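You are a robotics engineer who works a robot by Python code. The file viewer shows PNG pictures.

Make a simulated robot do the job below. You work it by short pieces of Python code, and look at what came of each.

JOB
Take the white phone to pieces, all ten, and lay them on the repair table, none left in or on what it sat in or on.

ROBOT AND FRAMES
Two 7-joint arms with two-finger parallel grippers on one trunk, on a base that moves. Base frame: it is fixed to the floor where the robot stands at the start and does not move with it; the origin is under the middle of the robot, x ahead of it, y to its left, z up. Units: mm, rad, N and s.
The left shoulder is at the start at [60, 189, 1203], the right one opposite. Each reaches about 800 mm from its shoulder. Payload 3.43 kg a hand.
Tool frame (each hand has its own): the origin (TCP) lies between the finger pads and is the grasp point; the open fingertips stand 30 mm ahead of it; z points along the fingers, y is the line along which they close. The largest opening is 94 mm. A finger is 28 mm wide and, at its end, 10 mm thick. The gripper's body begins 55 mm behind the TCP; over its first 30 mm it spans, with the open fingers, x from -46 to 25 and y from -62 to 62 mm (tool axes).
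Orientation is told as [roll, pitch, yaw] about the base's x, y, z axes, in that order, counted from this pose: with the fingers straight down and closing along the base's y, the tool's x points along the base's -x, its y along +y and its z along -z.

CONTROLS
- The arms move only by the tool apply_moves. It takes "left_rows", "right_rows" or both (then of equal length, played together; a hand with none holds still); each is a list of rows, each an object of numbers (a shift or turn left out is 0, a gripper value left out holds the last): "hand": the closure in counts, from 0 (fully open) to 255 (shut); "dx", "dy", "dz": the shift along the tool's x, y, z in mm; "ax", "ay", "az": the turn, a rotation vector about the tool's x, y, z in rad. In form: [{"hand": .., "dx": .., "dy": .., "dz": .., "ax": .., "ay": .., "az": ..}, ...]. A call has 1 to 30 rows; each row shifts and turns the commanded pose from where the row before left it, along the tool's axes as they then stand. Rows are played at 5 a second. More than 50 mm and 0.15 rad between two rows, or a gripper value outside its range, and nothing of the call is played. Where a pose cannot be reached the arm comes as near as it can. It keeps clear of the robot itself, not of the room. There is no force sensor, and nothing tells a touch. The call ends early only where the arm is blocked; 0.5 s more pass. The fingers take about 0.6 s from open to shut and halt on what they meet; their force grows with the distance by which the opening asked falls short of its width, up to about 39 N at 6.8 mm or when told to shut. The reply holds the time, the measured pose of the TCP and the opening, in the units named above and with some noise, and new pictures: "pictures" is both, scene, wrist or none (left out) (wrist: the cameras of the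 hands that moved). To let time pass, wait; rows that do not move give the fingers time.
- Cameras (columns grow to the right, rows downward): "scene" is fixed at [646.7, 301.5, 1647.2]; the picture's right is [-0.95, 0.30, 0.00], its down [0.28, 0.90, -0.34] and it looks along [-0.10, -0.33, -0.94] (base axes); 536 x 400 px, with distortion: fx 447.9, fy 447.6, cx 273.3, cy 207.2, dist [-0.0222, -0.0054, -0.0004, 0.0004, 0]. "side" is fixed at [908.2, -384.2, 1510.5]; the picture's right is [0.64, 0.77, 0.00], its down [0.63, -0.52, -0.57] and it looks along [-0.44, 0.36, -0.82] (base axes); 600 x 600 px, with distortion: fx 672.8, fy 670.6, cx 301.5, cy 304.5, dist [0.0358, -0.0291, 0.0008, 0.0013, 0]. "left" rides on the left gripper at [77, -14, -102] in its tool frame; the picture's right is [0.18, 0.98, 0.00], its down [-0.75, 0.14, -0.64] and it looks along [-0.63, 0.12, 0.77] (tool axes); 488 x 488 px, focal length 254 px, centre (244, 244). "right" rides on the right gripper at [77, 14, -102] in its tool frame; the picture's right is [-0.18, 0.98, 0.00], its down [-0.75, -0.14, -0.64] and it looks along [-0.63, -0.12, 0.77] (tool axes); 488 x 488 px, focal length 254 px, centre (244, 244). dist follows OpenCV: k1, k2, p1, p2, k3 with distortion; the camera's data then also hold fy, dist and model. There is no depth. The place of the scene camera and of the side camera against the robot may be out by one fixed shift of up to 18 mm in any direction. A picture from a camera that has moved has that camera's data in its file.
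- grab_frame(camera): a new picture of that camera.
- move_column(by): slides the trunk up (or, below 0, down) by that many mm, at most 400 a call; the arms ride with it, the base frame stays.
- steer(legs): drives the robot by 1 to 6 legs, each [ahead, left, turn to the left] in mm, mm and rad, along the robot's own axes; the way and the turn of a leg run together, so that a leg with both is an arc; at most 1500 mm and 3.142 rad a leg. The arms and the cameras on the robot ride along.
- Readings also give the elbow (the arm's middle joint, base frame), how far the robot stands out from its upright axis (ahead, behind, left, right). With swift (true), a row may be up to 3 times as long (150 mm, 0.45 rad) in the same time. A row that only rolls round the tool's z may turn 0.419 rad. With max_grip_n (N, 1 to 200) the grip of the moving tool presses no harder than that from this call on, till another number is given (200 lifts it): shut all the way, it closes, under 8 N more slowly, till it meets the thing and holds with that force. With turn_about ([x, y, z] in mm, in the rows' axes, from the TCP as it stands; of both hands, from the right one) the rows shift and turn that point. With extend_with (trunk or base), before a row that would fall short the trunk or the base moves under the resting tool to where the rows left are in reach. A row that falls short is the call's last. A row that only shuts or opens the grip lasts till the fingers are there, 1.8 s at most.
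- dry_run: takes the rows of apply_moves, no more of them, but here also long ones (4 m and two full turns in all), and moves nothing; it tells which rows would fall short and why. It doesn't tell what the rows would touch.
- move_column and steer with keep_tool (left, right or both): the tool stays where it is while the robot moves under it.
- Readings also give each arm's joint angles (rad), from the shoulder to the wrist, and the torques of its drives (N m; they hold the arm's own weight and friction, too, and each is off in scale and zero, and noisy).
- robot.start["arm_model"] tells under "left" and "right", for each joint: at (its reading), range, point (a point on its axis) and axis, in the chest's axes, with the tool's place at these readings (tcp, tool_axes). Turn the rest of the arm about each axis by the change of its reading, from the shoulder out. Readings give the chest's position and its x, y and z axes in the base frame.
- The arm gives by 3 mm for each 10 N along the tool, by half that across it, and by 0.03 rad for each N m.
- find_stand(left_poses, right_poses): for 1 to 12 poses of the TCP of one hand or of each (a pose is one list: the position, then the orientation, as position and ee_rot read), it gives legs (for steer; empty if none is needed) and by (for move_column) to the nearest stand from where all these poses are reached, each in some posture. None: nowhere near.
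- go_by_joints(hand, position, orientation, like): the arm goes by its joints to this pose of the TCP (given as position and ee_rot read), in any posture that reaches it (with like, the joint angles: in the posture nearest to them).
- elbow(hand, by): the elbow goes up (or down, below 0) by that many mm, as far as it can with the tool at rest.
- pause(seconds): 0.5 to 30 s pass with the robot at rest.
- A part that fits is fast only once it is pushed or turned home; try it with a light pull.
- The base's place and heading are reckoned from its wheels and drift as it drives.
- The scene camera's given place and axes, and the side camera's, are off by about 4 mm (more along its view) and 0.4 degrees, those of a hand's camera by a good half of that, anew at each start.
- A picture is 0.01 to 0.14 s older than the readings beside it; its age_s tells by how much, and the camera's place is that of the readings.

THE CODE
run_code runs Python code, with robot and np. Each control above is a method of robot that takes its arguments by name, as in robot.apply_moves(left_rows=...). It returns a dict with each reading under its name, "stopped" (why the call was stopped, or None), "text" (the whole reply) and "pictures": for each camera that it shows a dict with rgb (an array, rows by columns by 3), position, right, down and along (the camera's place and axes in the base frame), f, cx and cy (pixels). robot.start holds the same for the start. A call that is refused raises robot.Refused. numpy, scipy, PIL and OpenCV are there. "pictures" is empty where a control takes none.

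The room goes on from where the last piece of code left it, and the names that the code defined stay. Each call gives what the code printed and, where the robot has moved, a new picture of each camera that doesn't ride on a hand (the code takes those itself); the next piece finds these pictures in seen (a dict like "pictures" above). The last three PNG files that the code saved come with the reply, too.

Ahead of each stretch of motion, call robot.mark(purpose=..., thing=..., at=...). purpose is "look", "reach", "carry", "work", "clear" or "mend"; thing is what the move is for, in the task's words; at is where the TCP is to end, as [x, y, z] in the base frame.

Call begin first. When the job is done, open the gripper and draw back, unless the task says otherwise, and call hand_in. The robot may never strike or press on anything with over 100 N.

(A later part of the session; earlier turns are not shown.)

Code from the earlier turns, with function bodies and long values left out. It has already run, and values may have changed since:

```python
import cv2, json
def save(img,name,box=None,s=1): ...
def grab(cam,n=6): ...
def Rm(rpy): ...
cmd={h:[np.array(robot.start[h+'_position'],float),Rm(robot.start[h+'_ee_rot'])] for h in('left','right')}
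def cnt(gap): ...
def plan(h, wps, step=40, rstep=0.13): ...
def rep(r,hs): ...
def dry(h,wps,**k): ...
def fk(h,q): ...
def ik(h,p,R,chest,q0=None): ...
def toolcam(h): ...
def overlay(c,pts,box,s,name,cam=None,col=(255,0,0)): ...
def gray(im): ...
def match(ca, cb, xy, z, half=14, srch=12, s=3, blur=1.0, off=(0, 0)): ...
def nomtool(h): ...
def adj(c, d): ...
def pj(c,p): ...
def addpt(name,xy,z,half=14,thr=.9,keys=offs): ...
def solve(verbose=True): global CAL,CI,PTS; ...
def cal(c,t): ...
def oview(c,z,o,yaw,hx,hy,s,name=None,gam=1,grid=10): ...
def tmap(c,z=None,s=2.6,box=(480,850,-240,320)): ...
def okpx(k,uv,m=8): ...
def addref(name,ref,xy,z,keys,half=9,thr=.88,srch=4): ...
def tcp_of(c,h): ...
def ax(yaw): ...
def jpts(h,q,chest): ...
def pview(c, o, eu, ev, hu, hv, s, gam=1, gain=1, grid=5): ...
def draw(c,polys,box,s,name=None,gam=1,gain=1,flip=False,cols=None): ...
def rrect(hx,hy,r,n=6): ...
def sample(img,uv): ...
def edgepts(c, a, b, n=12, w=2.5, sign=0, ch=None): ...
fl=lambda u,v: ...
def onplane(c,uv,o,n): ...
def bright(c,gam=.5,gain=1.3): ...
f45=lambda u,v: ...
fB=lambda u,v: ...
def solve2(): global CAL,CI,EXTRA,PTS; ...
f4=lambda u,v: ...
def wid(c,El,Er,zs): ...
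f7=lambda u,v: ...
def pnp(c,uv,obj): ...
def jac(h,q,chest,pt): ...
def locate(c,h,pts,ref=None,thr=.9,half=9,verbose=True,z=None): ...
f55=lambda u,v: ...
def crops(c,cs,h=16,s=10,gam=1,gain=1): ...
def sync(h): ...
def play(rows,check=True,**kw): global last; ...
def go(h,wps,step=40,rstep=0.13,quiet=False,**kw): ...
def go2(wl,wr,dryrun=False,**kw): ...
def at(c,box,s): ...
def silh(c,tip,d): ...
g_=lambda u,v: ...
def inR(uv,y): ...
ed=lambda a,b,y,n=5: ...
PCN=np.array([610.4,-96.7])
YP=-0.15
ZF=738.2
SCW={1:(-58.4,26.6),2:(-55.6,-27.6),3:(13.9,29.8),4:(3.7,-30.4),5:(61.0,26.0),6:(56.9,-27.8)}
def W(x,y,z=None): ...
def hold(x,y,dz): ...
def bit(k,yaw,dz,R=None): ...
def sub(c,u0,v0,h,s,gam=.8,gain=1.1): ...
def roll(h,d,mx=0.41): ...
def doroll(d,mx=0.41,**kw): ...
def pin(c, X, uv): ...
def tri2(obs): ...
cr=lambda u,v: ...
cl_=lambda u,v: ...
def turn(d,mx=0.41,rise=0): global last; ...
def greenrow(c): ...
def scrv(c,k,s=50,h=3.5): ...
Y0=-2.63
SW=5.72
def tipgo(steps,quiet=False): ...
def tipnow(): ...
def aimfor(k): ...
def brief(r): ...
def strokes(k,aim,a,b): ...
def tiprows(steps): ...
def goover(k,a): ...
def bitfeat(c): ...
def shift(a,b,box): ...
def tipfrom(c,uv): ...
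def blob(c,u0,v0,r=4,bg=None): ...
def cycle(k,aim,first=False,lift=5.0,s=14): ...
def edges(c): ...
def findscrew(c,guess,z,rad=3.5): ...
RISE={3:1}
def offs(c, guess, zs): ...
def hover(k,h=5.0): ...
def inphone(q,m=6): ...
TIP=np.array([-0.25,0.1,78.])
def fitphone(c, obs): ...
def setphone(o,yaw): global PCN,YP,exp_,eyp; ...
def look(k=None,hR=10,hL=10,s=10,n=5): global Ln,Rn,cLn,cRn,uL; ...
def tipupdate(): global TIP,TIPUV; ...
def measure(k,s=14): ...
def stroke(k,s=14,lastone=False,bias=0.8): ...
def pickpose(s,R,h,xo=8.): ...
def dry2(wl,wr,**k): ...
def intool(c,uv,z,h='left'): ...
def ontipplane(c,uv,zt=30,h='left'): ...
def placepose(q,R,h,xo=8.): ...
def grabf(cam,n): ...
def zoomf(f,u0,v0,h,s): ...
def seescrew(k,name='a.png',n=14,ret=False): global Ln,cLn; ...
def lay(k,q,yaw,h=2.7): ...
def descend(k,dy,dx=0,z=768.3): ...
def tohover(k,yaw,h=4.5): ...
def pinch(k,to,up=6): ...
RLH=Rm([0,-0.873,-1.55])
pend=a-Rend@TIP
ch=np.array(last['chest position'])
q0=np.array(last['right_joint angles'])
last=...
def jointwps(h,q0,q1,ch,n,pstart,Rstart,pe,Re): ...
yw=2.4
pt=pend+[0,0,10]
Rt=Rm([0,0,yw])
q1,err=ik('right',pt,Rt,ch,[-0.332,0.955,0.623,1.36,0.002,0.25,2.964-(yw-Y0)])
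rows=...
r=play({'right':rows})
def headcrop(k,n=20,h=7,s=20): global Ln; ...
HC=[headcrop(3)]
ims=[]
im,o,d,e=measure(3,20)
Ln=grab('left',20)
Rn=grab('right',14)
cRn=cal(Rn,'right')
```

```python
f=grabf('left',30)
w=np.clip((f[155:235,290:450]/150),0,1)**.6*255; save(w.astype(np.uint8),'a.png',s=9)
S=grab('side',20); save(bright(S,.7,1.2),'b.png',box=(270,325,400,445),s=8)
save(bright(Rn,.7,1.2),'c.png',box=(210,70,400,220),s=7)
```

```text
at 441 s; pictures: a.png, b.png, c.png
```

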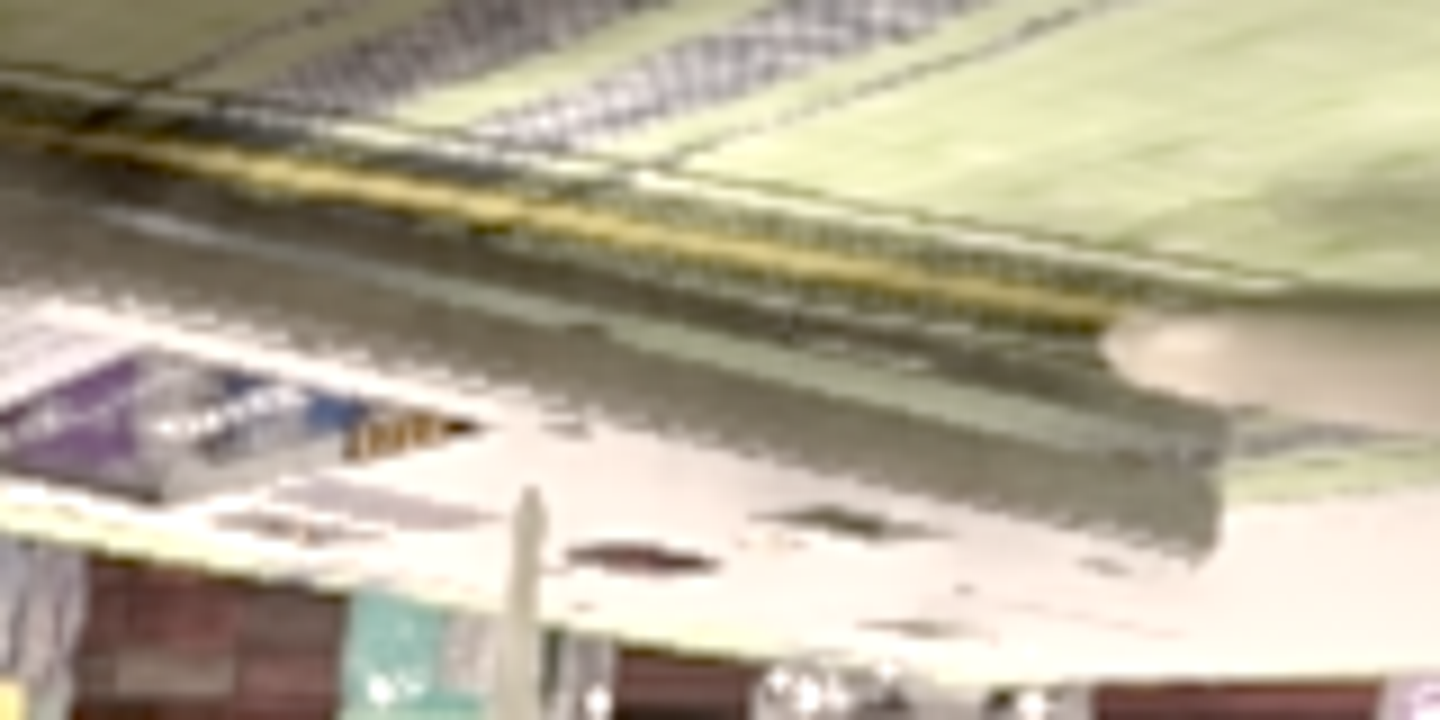

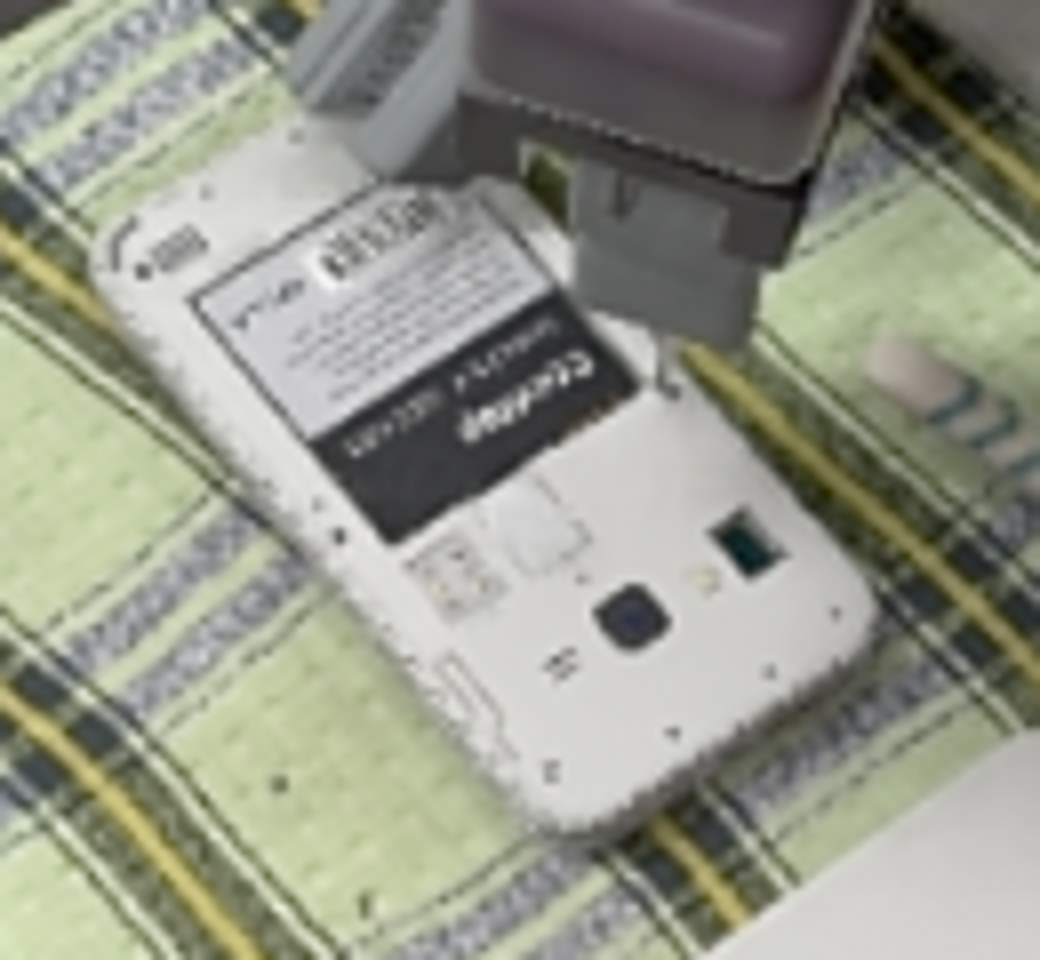

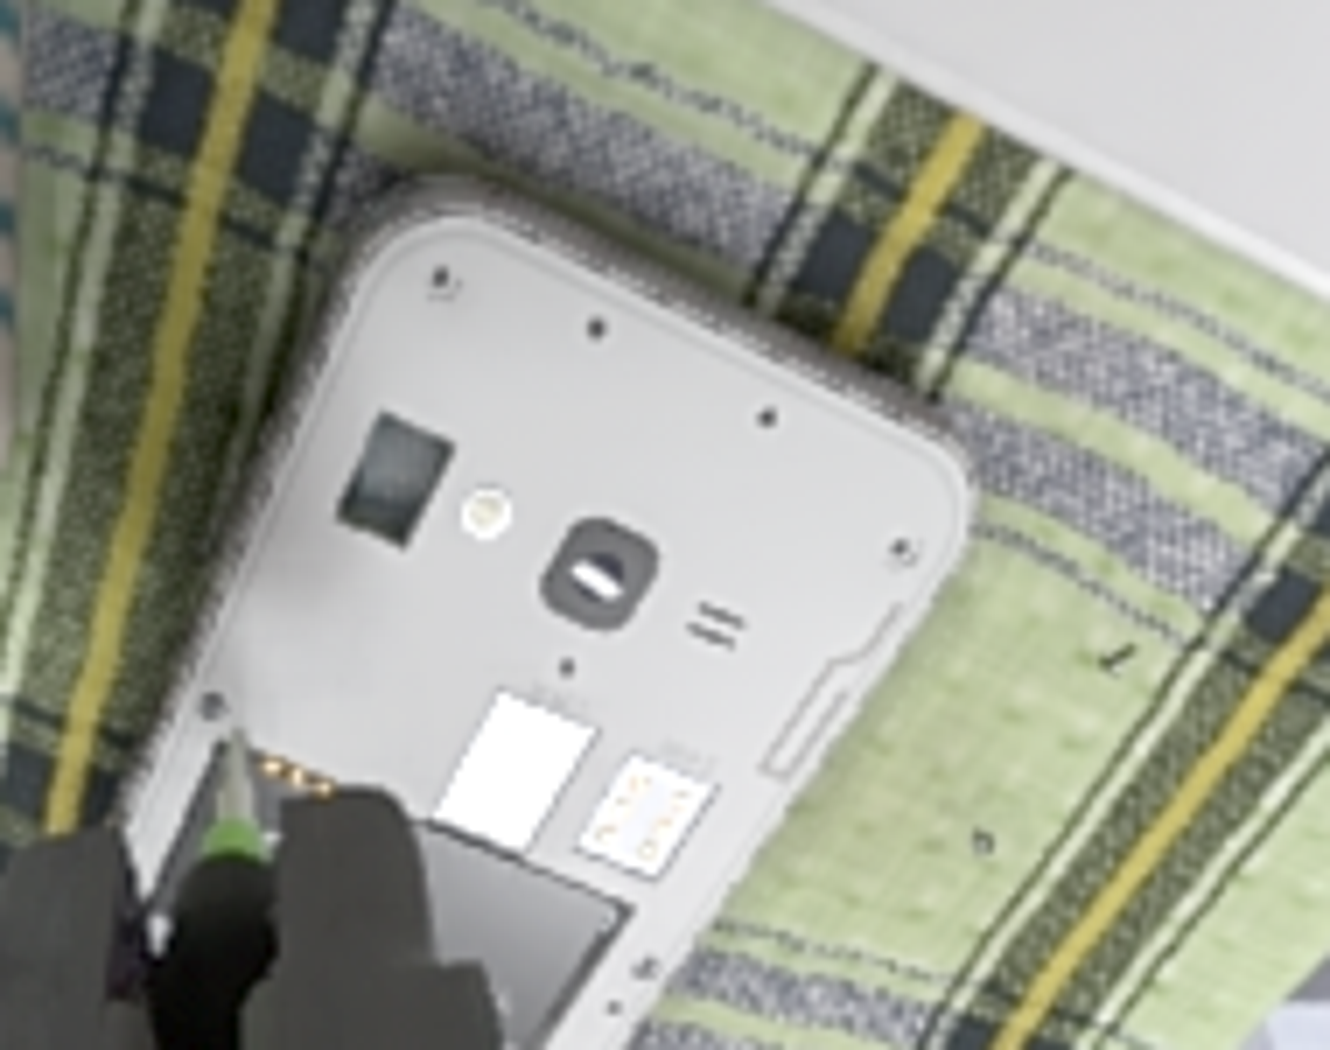

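```python
im=stroke(3,bias=1.3,lastone=True); im2=look(3,s=14,n=12)
save(np.vstack([im,np.hstack([im2,im2*0])]),'a.png')
f=grabf('left',20); w=np.clip((f[155:235,290:450]/170),0,1)**.6*255; save(w.astype(np.uint8),'b.png',s=9)
v=oview(cRn,ZF+.5,PCN,YP,75,45,7,'c.png',gam=.7)
```

```text
8 t 445.0 off [-0.3  2.8] aim [629.8 -59.  735.7] tq [-12.61, -6.11, -2.6] seat [0.2 1.5 3.3] TIP [-0.7  0.1 78. ] [243.5 172.9]
at 445 s; pictures: scene, side, a.png, b.png, c.png
```

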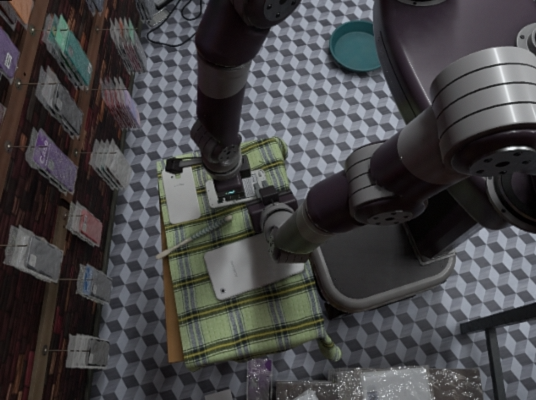

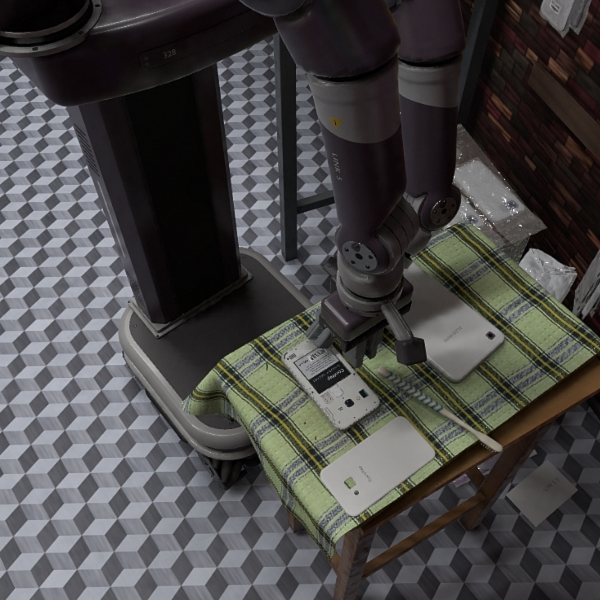

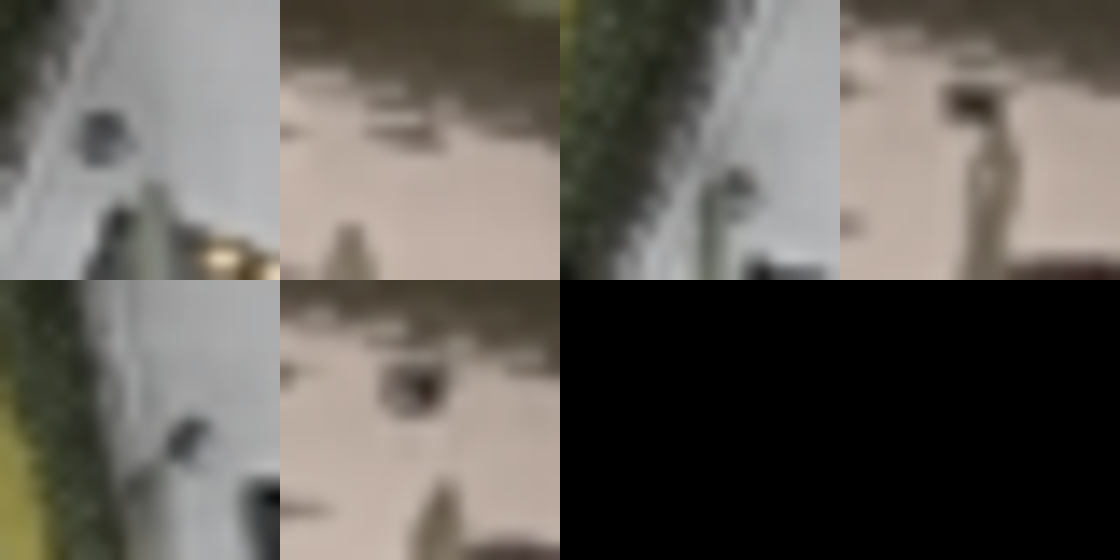

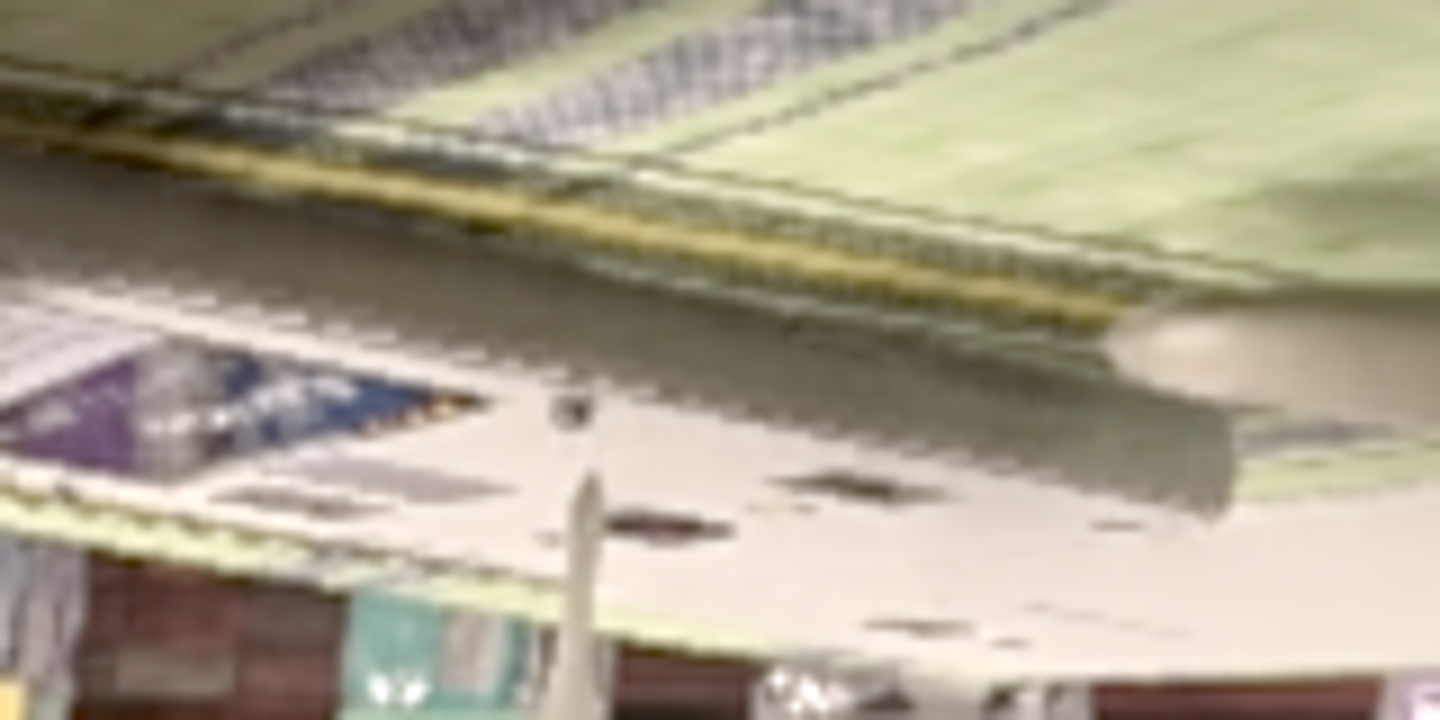

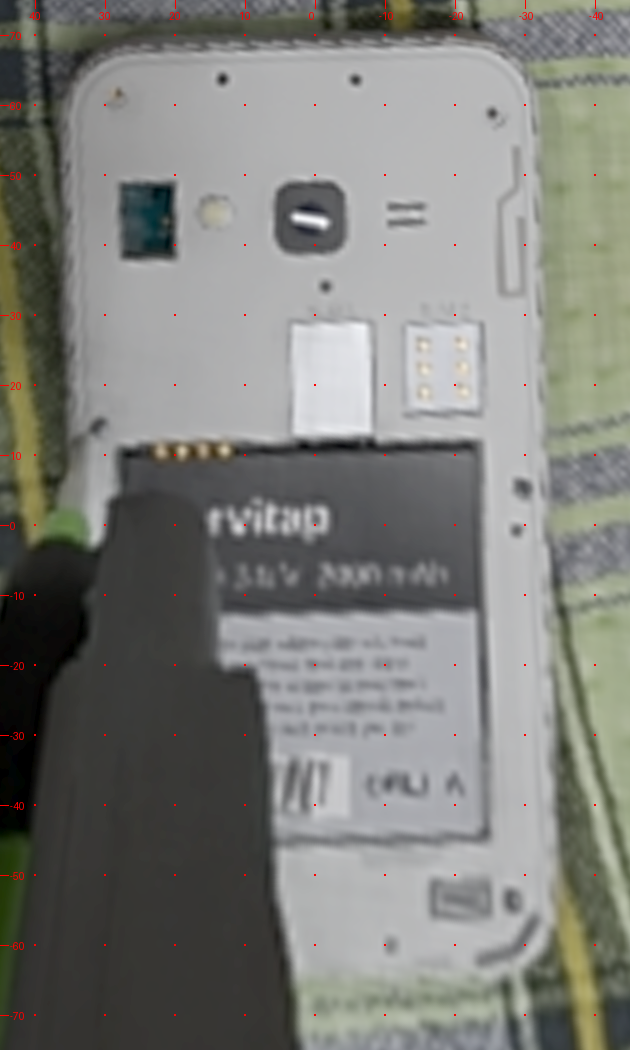

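```python
def refit(c,ks,hs,guess):
    obs=[(SCW[k],h,blob(c if 'rgb' in c else Rn,*pj(c,W(*g,ZF+h))[0],3)) for k,h,g in zip(ks,hs,guess)]
    o,yaw=fitphone(c,obs); setphone(o,yaw)
refit(cRn,(3,4,2),(1.2,1.0,1.2),[(14.2,31),(5.2,-29.8),(-53.8,-28.4)])
def goover(k,h=6.0):
    a=np.r_[W(*SCW[k])[:2]-[0.3,1.0],735.7+h]
    robot.mark(purpose="reach",thing=f"screw {k} of the white phone",at=[float(v) for v in (a+[0,0,78])])
    t0=tipnow(); zt=max(t0[2],a[2])+2.5
    r=tipgo([('m',[0,0,zt-t0[2]],1,-0.14),('m',np.r_[(a-t0)[:2],0],3,-0.42),('r',-SW+0.56),('m',[0,0,a[2]-zt],1)])
    im,o,d,e=measure(k,20); save(im,'a.png'); print(o,d,e)
RISE[4]=5
goover(4)
```

```text
centre [613.6 -87.5] yaw -0.068 res [[-0.0, 0.2], [-0.2, -0.2], [0.2, 0.0]]
right pos [616.4, -117.6, 822.0] rot [0.004, 0.003, -2.627] gap 11.0 | cmd [ 615.4 -118.6  819.7] [ 0.    0.   -2.63] 255 | tq [0.3, -13.99, -6.56, -2.13, 0.0, -0.11, -0.08]
t 449.0 stopped None
[-0.71642416 -0.39798976] 50.47725 (186.55, 191.12, 234.27)
at 449 s; pictures: scene, side, a.png
```

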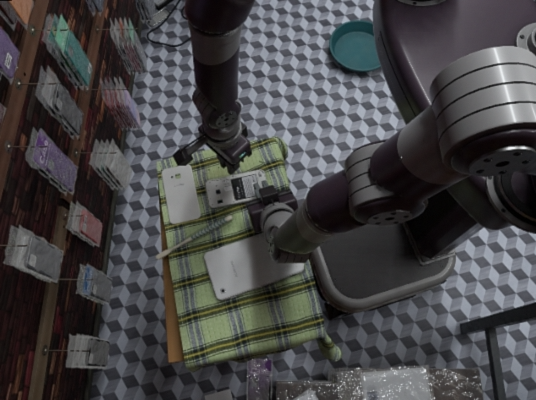

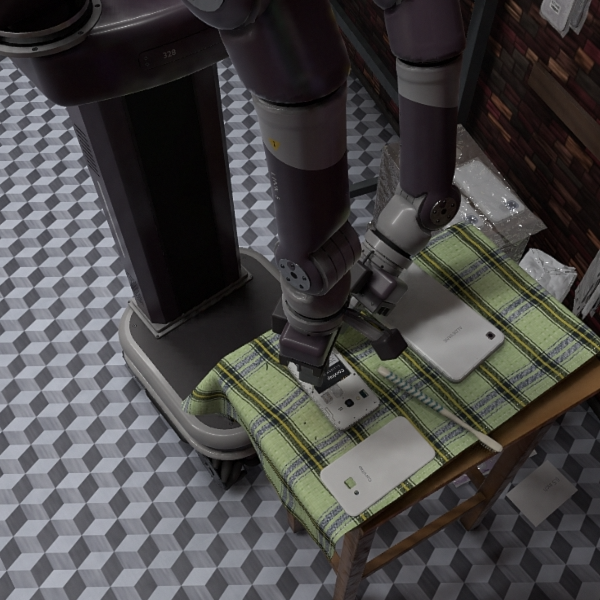

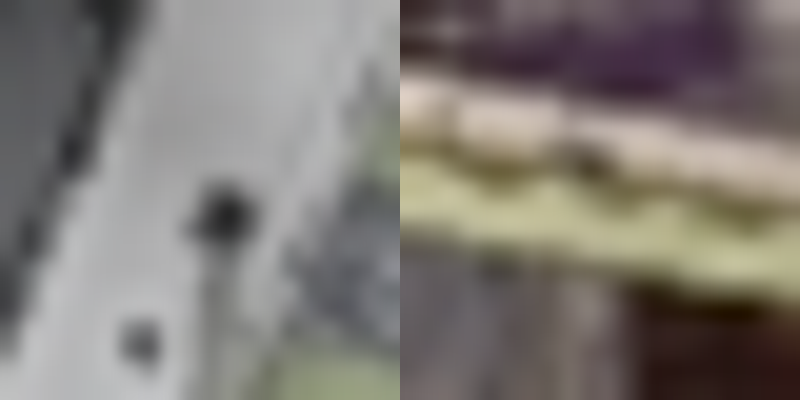

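```python
RISE[4]=4
ims=[stroke(4,bias=0.7) for j in range(3)]
im,o,d,e=measure(4,14); ims.append(np.hstack([im,im*0])); save(np.vstack(ims),'a.png')
```

```text
4 t 456.4 off [-0.9 -0.5] aim [ 614.7 -119.1  735.4] tq [-11.25, -4.85, -1.94] seat [1.7 1.5 4.1] TIP [-0.6  0.1 78. ] [243.5 172.9]
5 t 463.5 off [-0.8  0. ] aim [ 614.4 -118.8  735.7] tq [-12.48, -5.87, -1.75] seat [0.9 0.3 4. ] TIP [-0.7  0.1 78. ] [243.5 173. ]
6 t 470.7 off [ 1.2 -0.2] aim [ 616.2 -118.7  735.7] tq [-12.39, -5.71, -2.01] seat [1.2 1.  3.9] TIP [-0.7  0.1 78. ] [243.5 172.9]
at 471 s; pictures: scene, side, a.png
```

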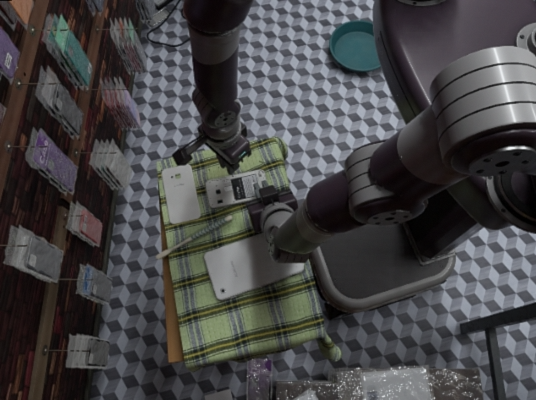

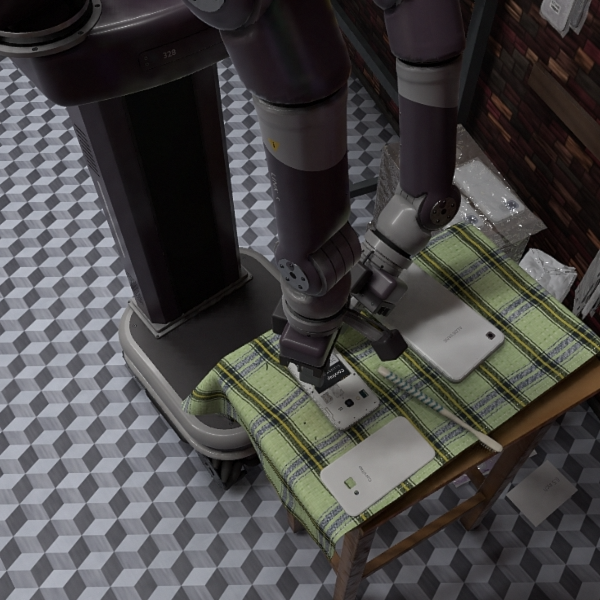

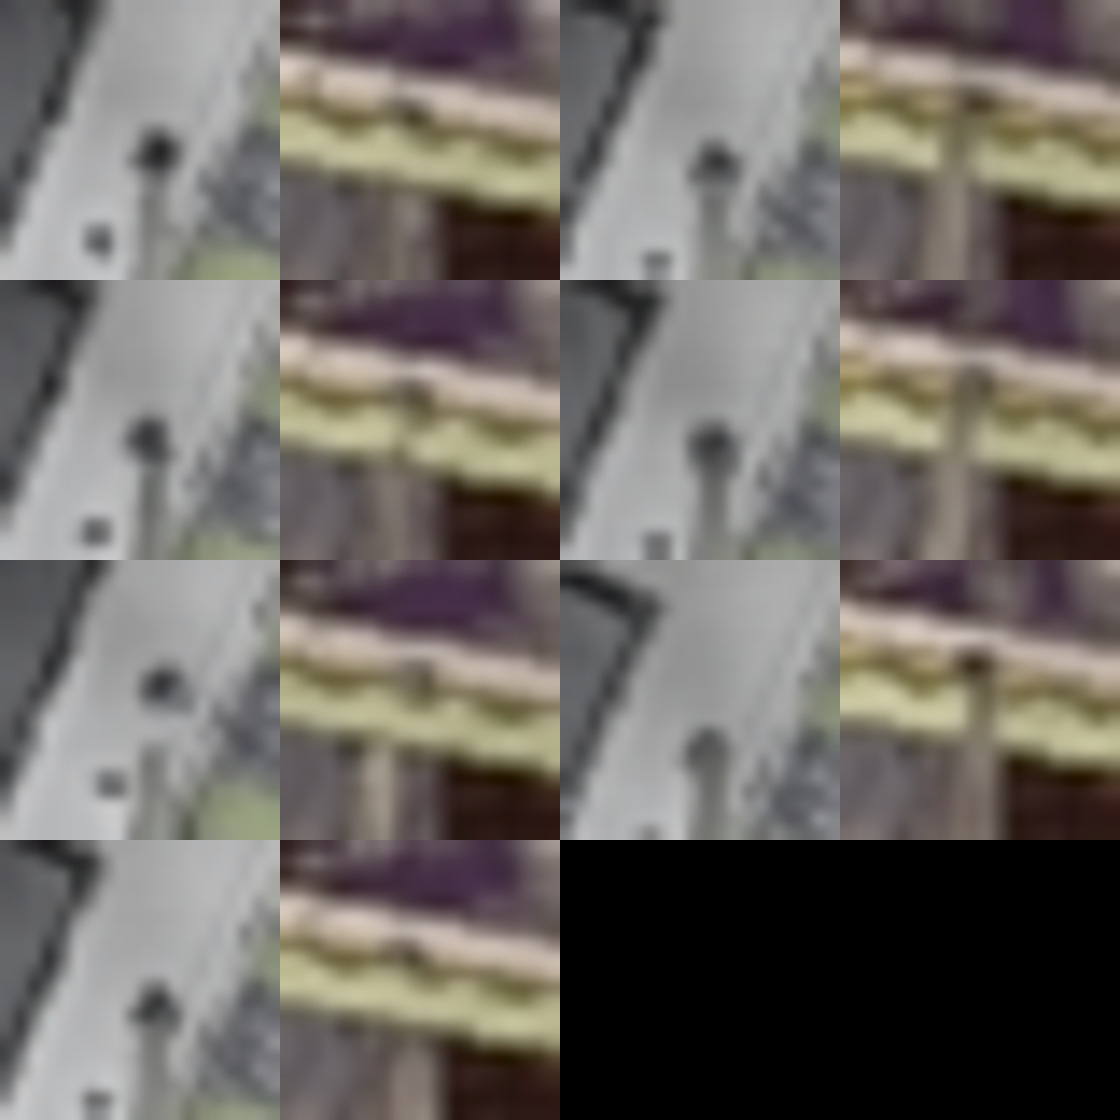

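```python
im=stroke(4,bias=0.7,lastone=True); im2=look(4,s=14,n=16)
save(np.vstack([im,np.hstack([im2,im2*0])]),'a.png')
v=oview(cRn,ZF+.5,PCN,YP,75,45,7,'c.png',gam=.7)
f=grabf('left',20); w=np.clip((f[175:235,270:390]/200),0,1)**.7*255; save(w.astype(np.uint8),'b.png',s=11)
print(last['left_joint angles'])
```

```text
7 t 475.3 off [-1.5 -0.6] aim [ 615.3 -118.9  735.7] tq [-12.68, -5.53, -1.55] seat [-1.6  1.   3.6] TIP [-0.7  0.1 78. ] [243.5 172.9]
[-0.257, 1.089, 1.445, 0.325, 1.607, 0.838, -2.784]
at 475 s; pictures: scene, side, a.png, c.png, b.png
```

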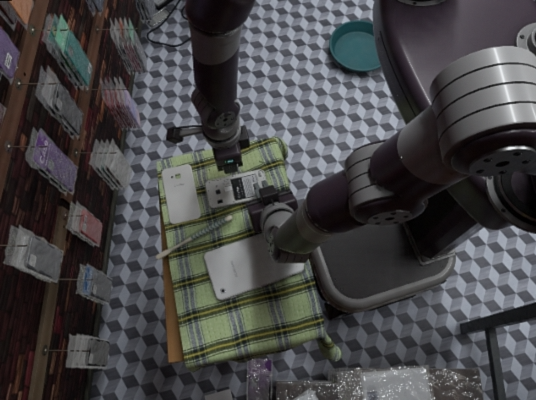

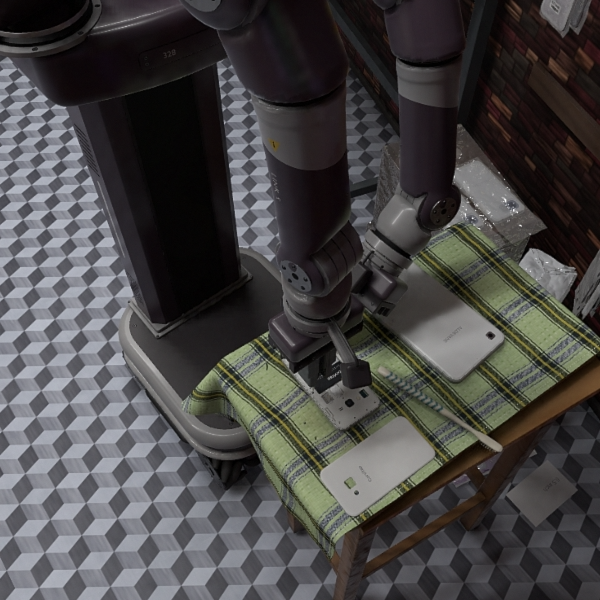

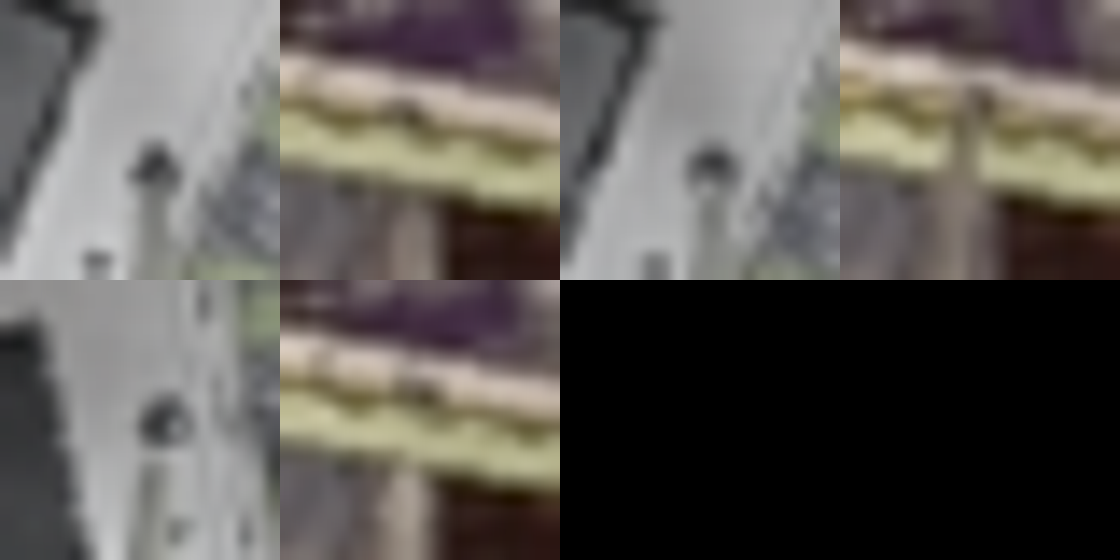

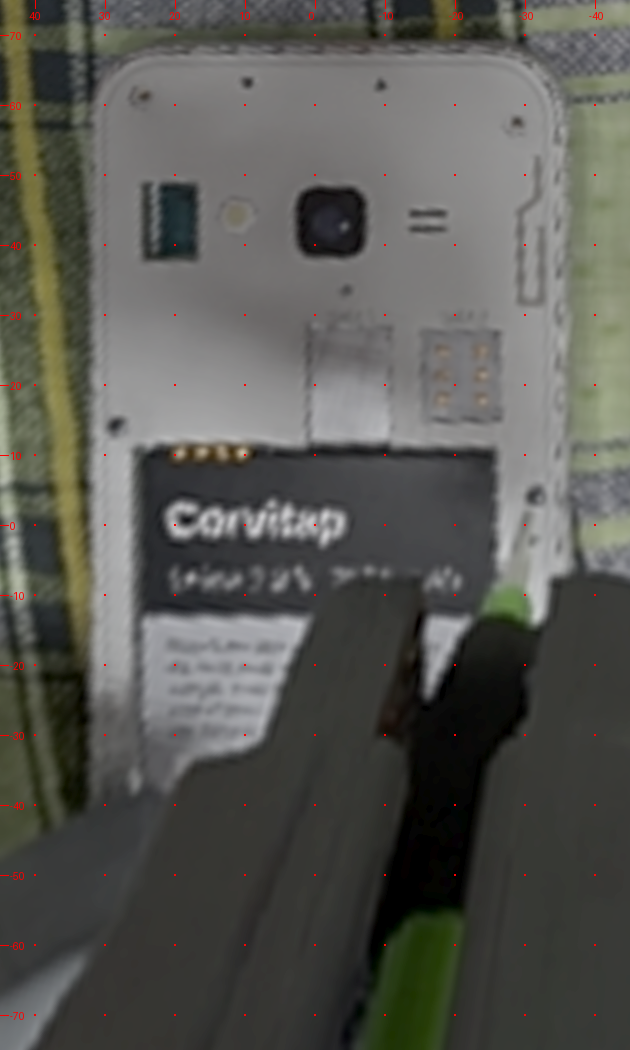

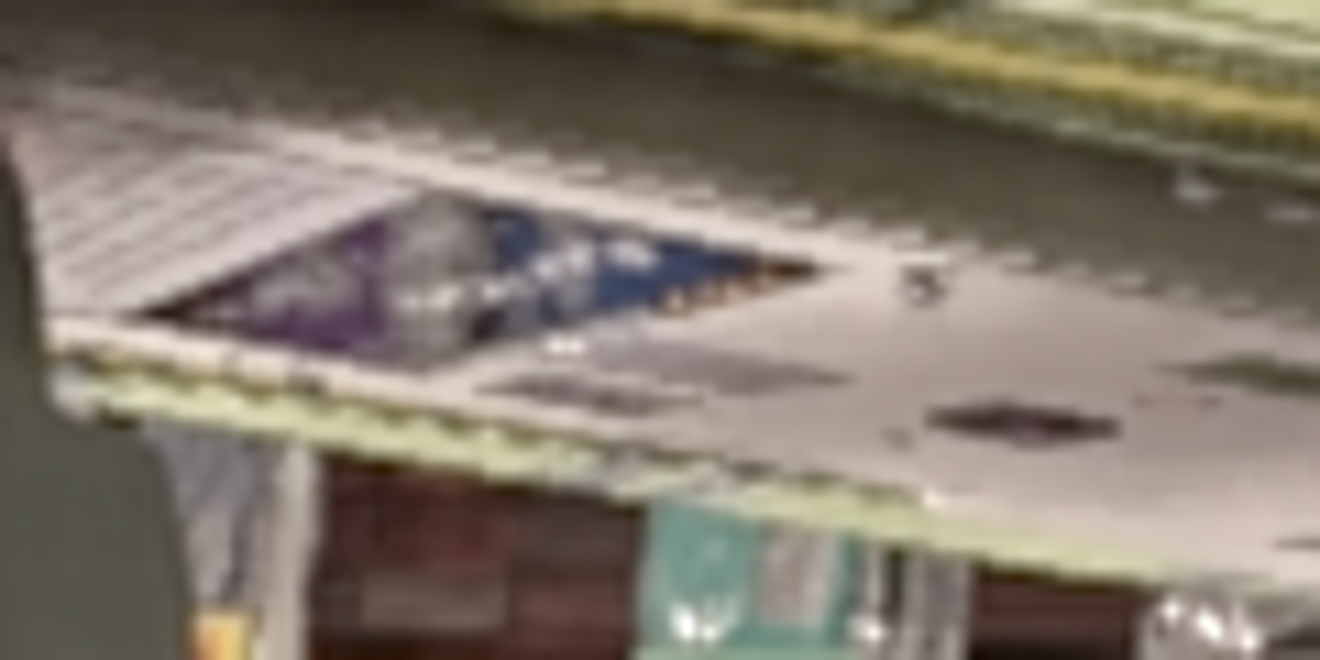

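```python
refit(cRn,(3,4,5,6),(1.4,1.2,-.5,-.5),[(14.2,28.4),(4.2,-31.3),(61.3,24.5),(57.5,-28.7)])
a=np.r_[W(*SCW[2])[:2]-[0.3,1.0],742.]
robot.mark(purpose="reach",thing="screw 2 of the white phone",at=[float(v) for v in (a+[0,0,78])])
pr,Rr0=cmd['right']; Rend=Rm([0,0,Y0]); pend=a-Rend@TIP
# right: lift, wind back where it is (clear of the left), then cross
rr=[dict(dz=-4.)]+roll('right',-(SW-0.42),0.418)
old=cmd['right']; cmd['right']=[pr+[0,0,4],Rm([0,0,Y0+0.42])]
rr+=plan('right',[dict(p=pend+[0,0,3],R=Rend,n=3,rstep=.145),dict(p=pend)])[0]; cmd['right']=old
pl=cmd['left'][0]; ph=hold(40,12,-1.5)
rl,pl_,Rl_,gl_=plan('left',[dict(p=pl+[0,0,9],n=2),dict(p=ph+[0,0,10],n=5),dict(p=ph+[0,0,4],n=1),dict(p=ph,n=3)])
rl=[dict(dx=0.)]*2+rl; rl+=[dict(dx=0.)]*(len(rr)-len(rl)); print(len(rr),len(rl))
print(robot.dry_run(left_rows=rl,right_rows=rr)['text'])
c_=ph+RLH@[-22,-47,-55]; print(ph,c_,np.linalg.norm((c_-W(*SCW[1]))[:2])-24.4)
```

```text
centre [613.9 -88.8] yaw -0.066 res [[0.1, -0.2], [0.2, 0.3], [-0.3, -0.2], [-0.0, 0.1]]
18 18
every row is in reach
[654.33293513 -65.62142916 765.4035595 ] [606.7606637  -38.59621852 817.60046536] 28.788182549529246
at 475 s; pictures: scene, side
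```

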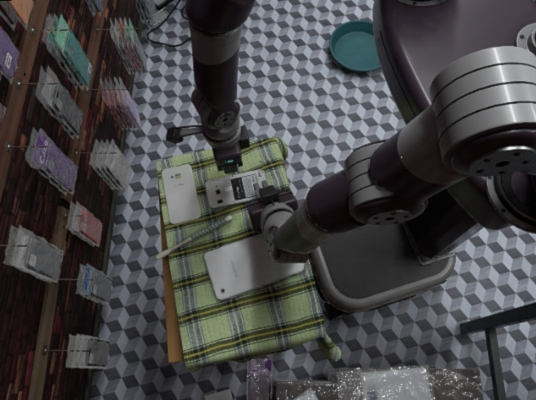

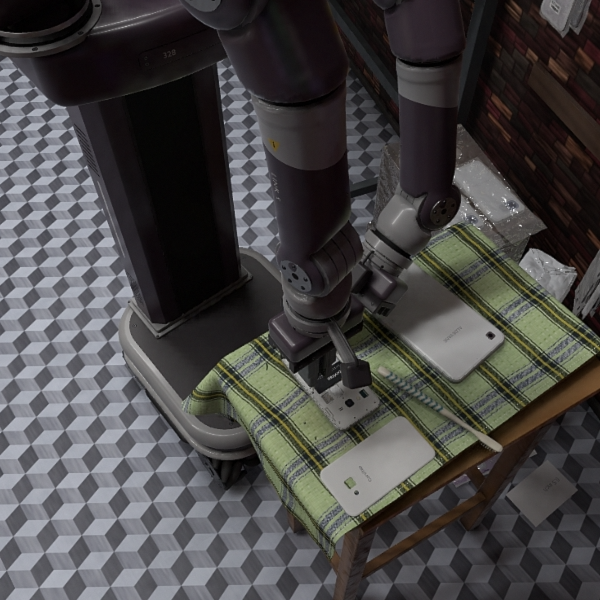

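```python
r=play({'left':rl,'right':rr}); cmd['left']=[pl_,Rl_]; cmd['right']=[pend,Rend]; rep(r,['left','right']); print(r['left_joint angles'])
RISE[2]=5
im,o,d,e=measure(2,20); print(o,d,e); save(im,'a.png')
f=grabf('left',24); w=np.clip((f[125:215,30:250]/220),0,1)**.7*255; save(w.astype(np.uint8),'b.png',s=6.5)
```

```text
left pos [656.6, -64.3, 766.7] rot [0.006, -0.881, -1.556] gap 7.5 | cmd [654.3 -65.6 765.4] [ 0.    -0.873 -1.55 ] 236 | tq [0.2, -12.23, -4.65, -1.39, -0.27, -0.35, -0.1]
right pos [557.7, -112.1, 823.1] rot [-0.003, -0.003, -2.631] gap 11.0 | cmd [ 556.9 -113.2  820. ] [ 0.    0.   -2.63] 255 | tq [0.54, -12.35, -6.03, -0.71, 0.02, -0.15, -0.06]
t 479.4 stopped None
[-0.243, 1.307, 1.035, 0.288, 1.389, 0.857, -2.477]
[-0.50133625  0.999178  ] 46.561592 (186.5, 191.08, 234.28)
at 479 s; pictures: scene, side, a.png, b.png
```

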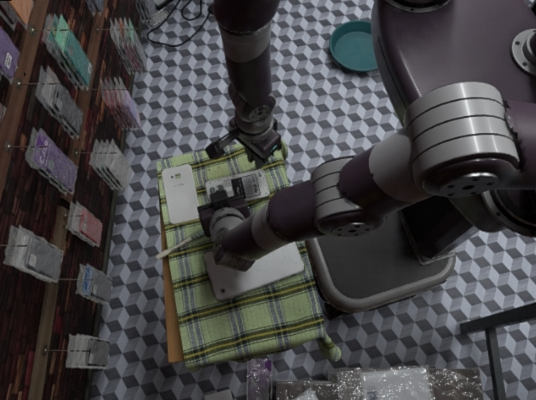

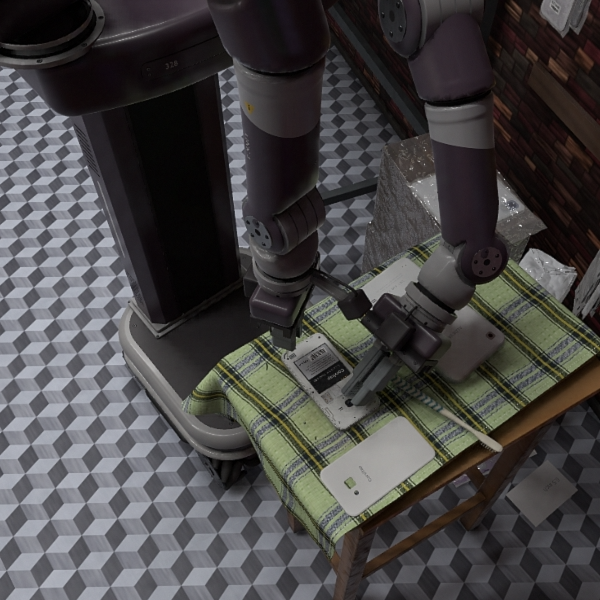

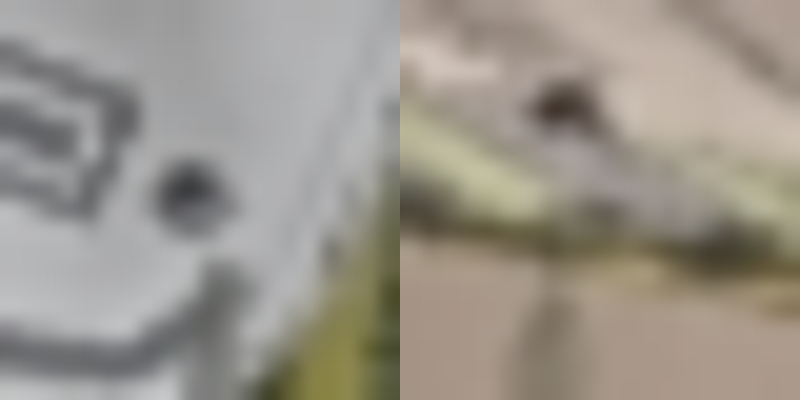

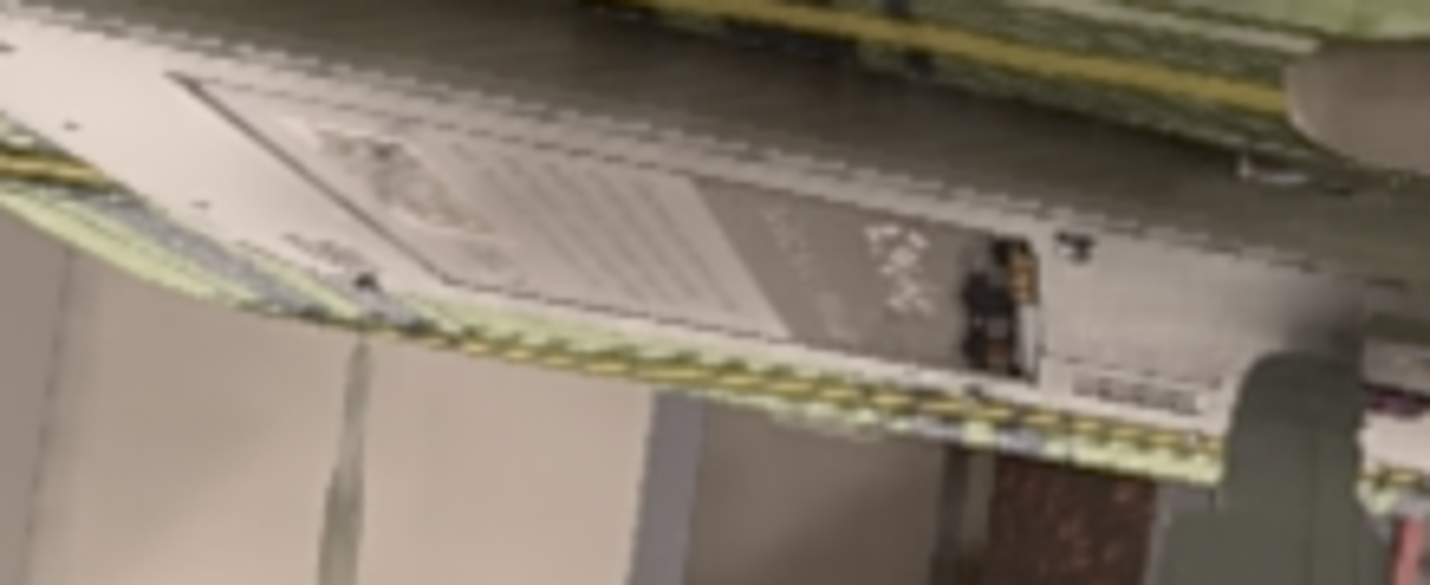

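```python
ims=[stroke(2,bias=0.7,lastone=(j==2)) for j in range(3)]
im=look(2,s=14,n=14); ims.append(np.hstack([im,im*0])); save(np.vstack(ims),'a.png')
f=grabf('left',24); w=np.clip((f[125:215,10:230]/220),0,1)**.7*255; save(w.astype(np.uint8),'b.png',s=6.5)
v=oview(cRn,ZF+.5,PCN,YP,75,45,7,'c.png',gam=.7)
```

```text
5 t 486.8 off [-0.5  1. ] aim [ 556.5 -112.3  735.7] tq [-10.18, -4.53, -0.81] seat [2.  1.8 4.5] TIP [-0.6  0.1 78. ] [243.5 172.9]
6 t 494.3 off [ 1.  -1.4] aim [ 558.1 -113.4  735.7] tq [-11.7, -5.09, -1.5] seat [1.7 0.3 3.2] TIP [-0.6  0.1 78. ] [243.5 172.9]
7 t 498.9 off [-1.5  0.4] aim [ 557.1 -112.7  735.7] tq [-11.06, -4.67, -1.29] seat [0.7 0.6 4.1] TIP [-0.6  0.1 78. ] [243.5 172.9]
at 499 s; pictures: scene, side, a.png, b.png, c.png
```

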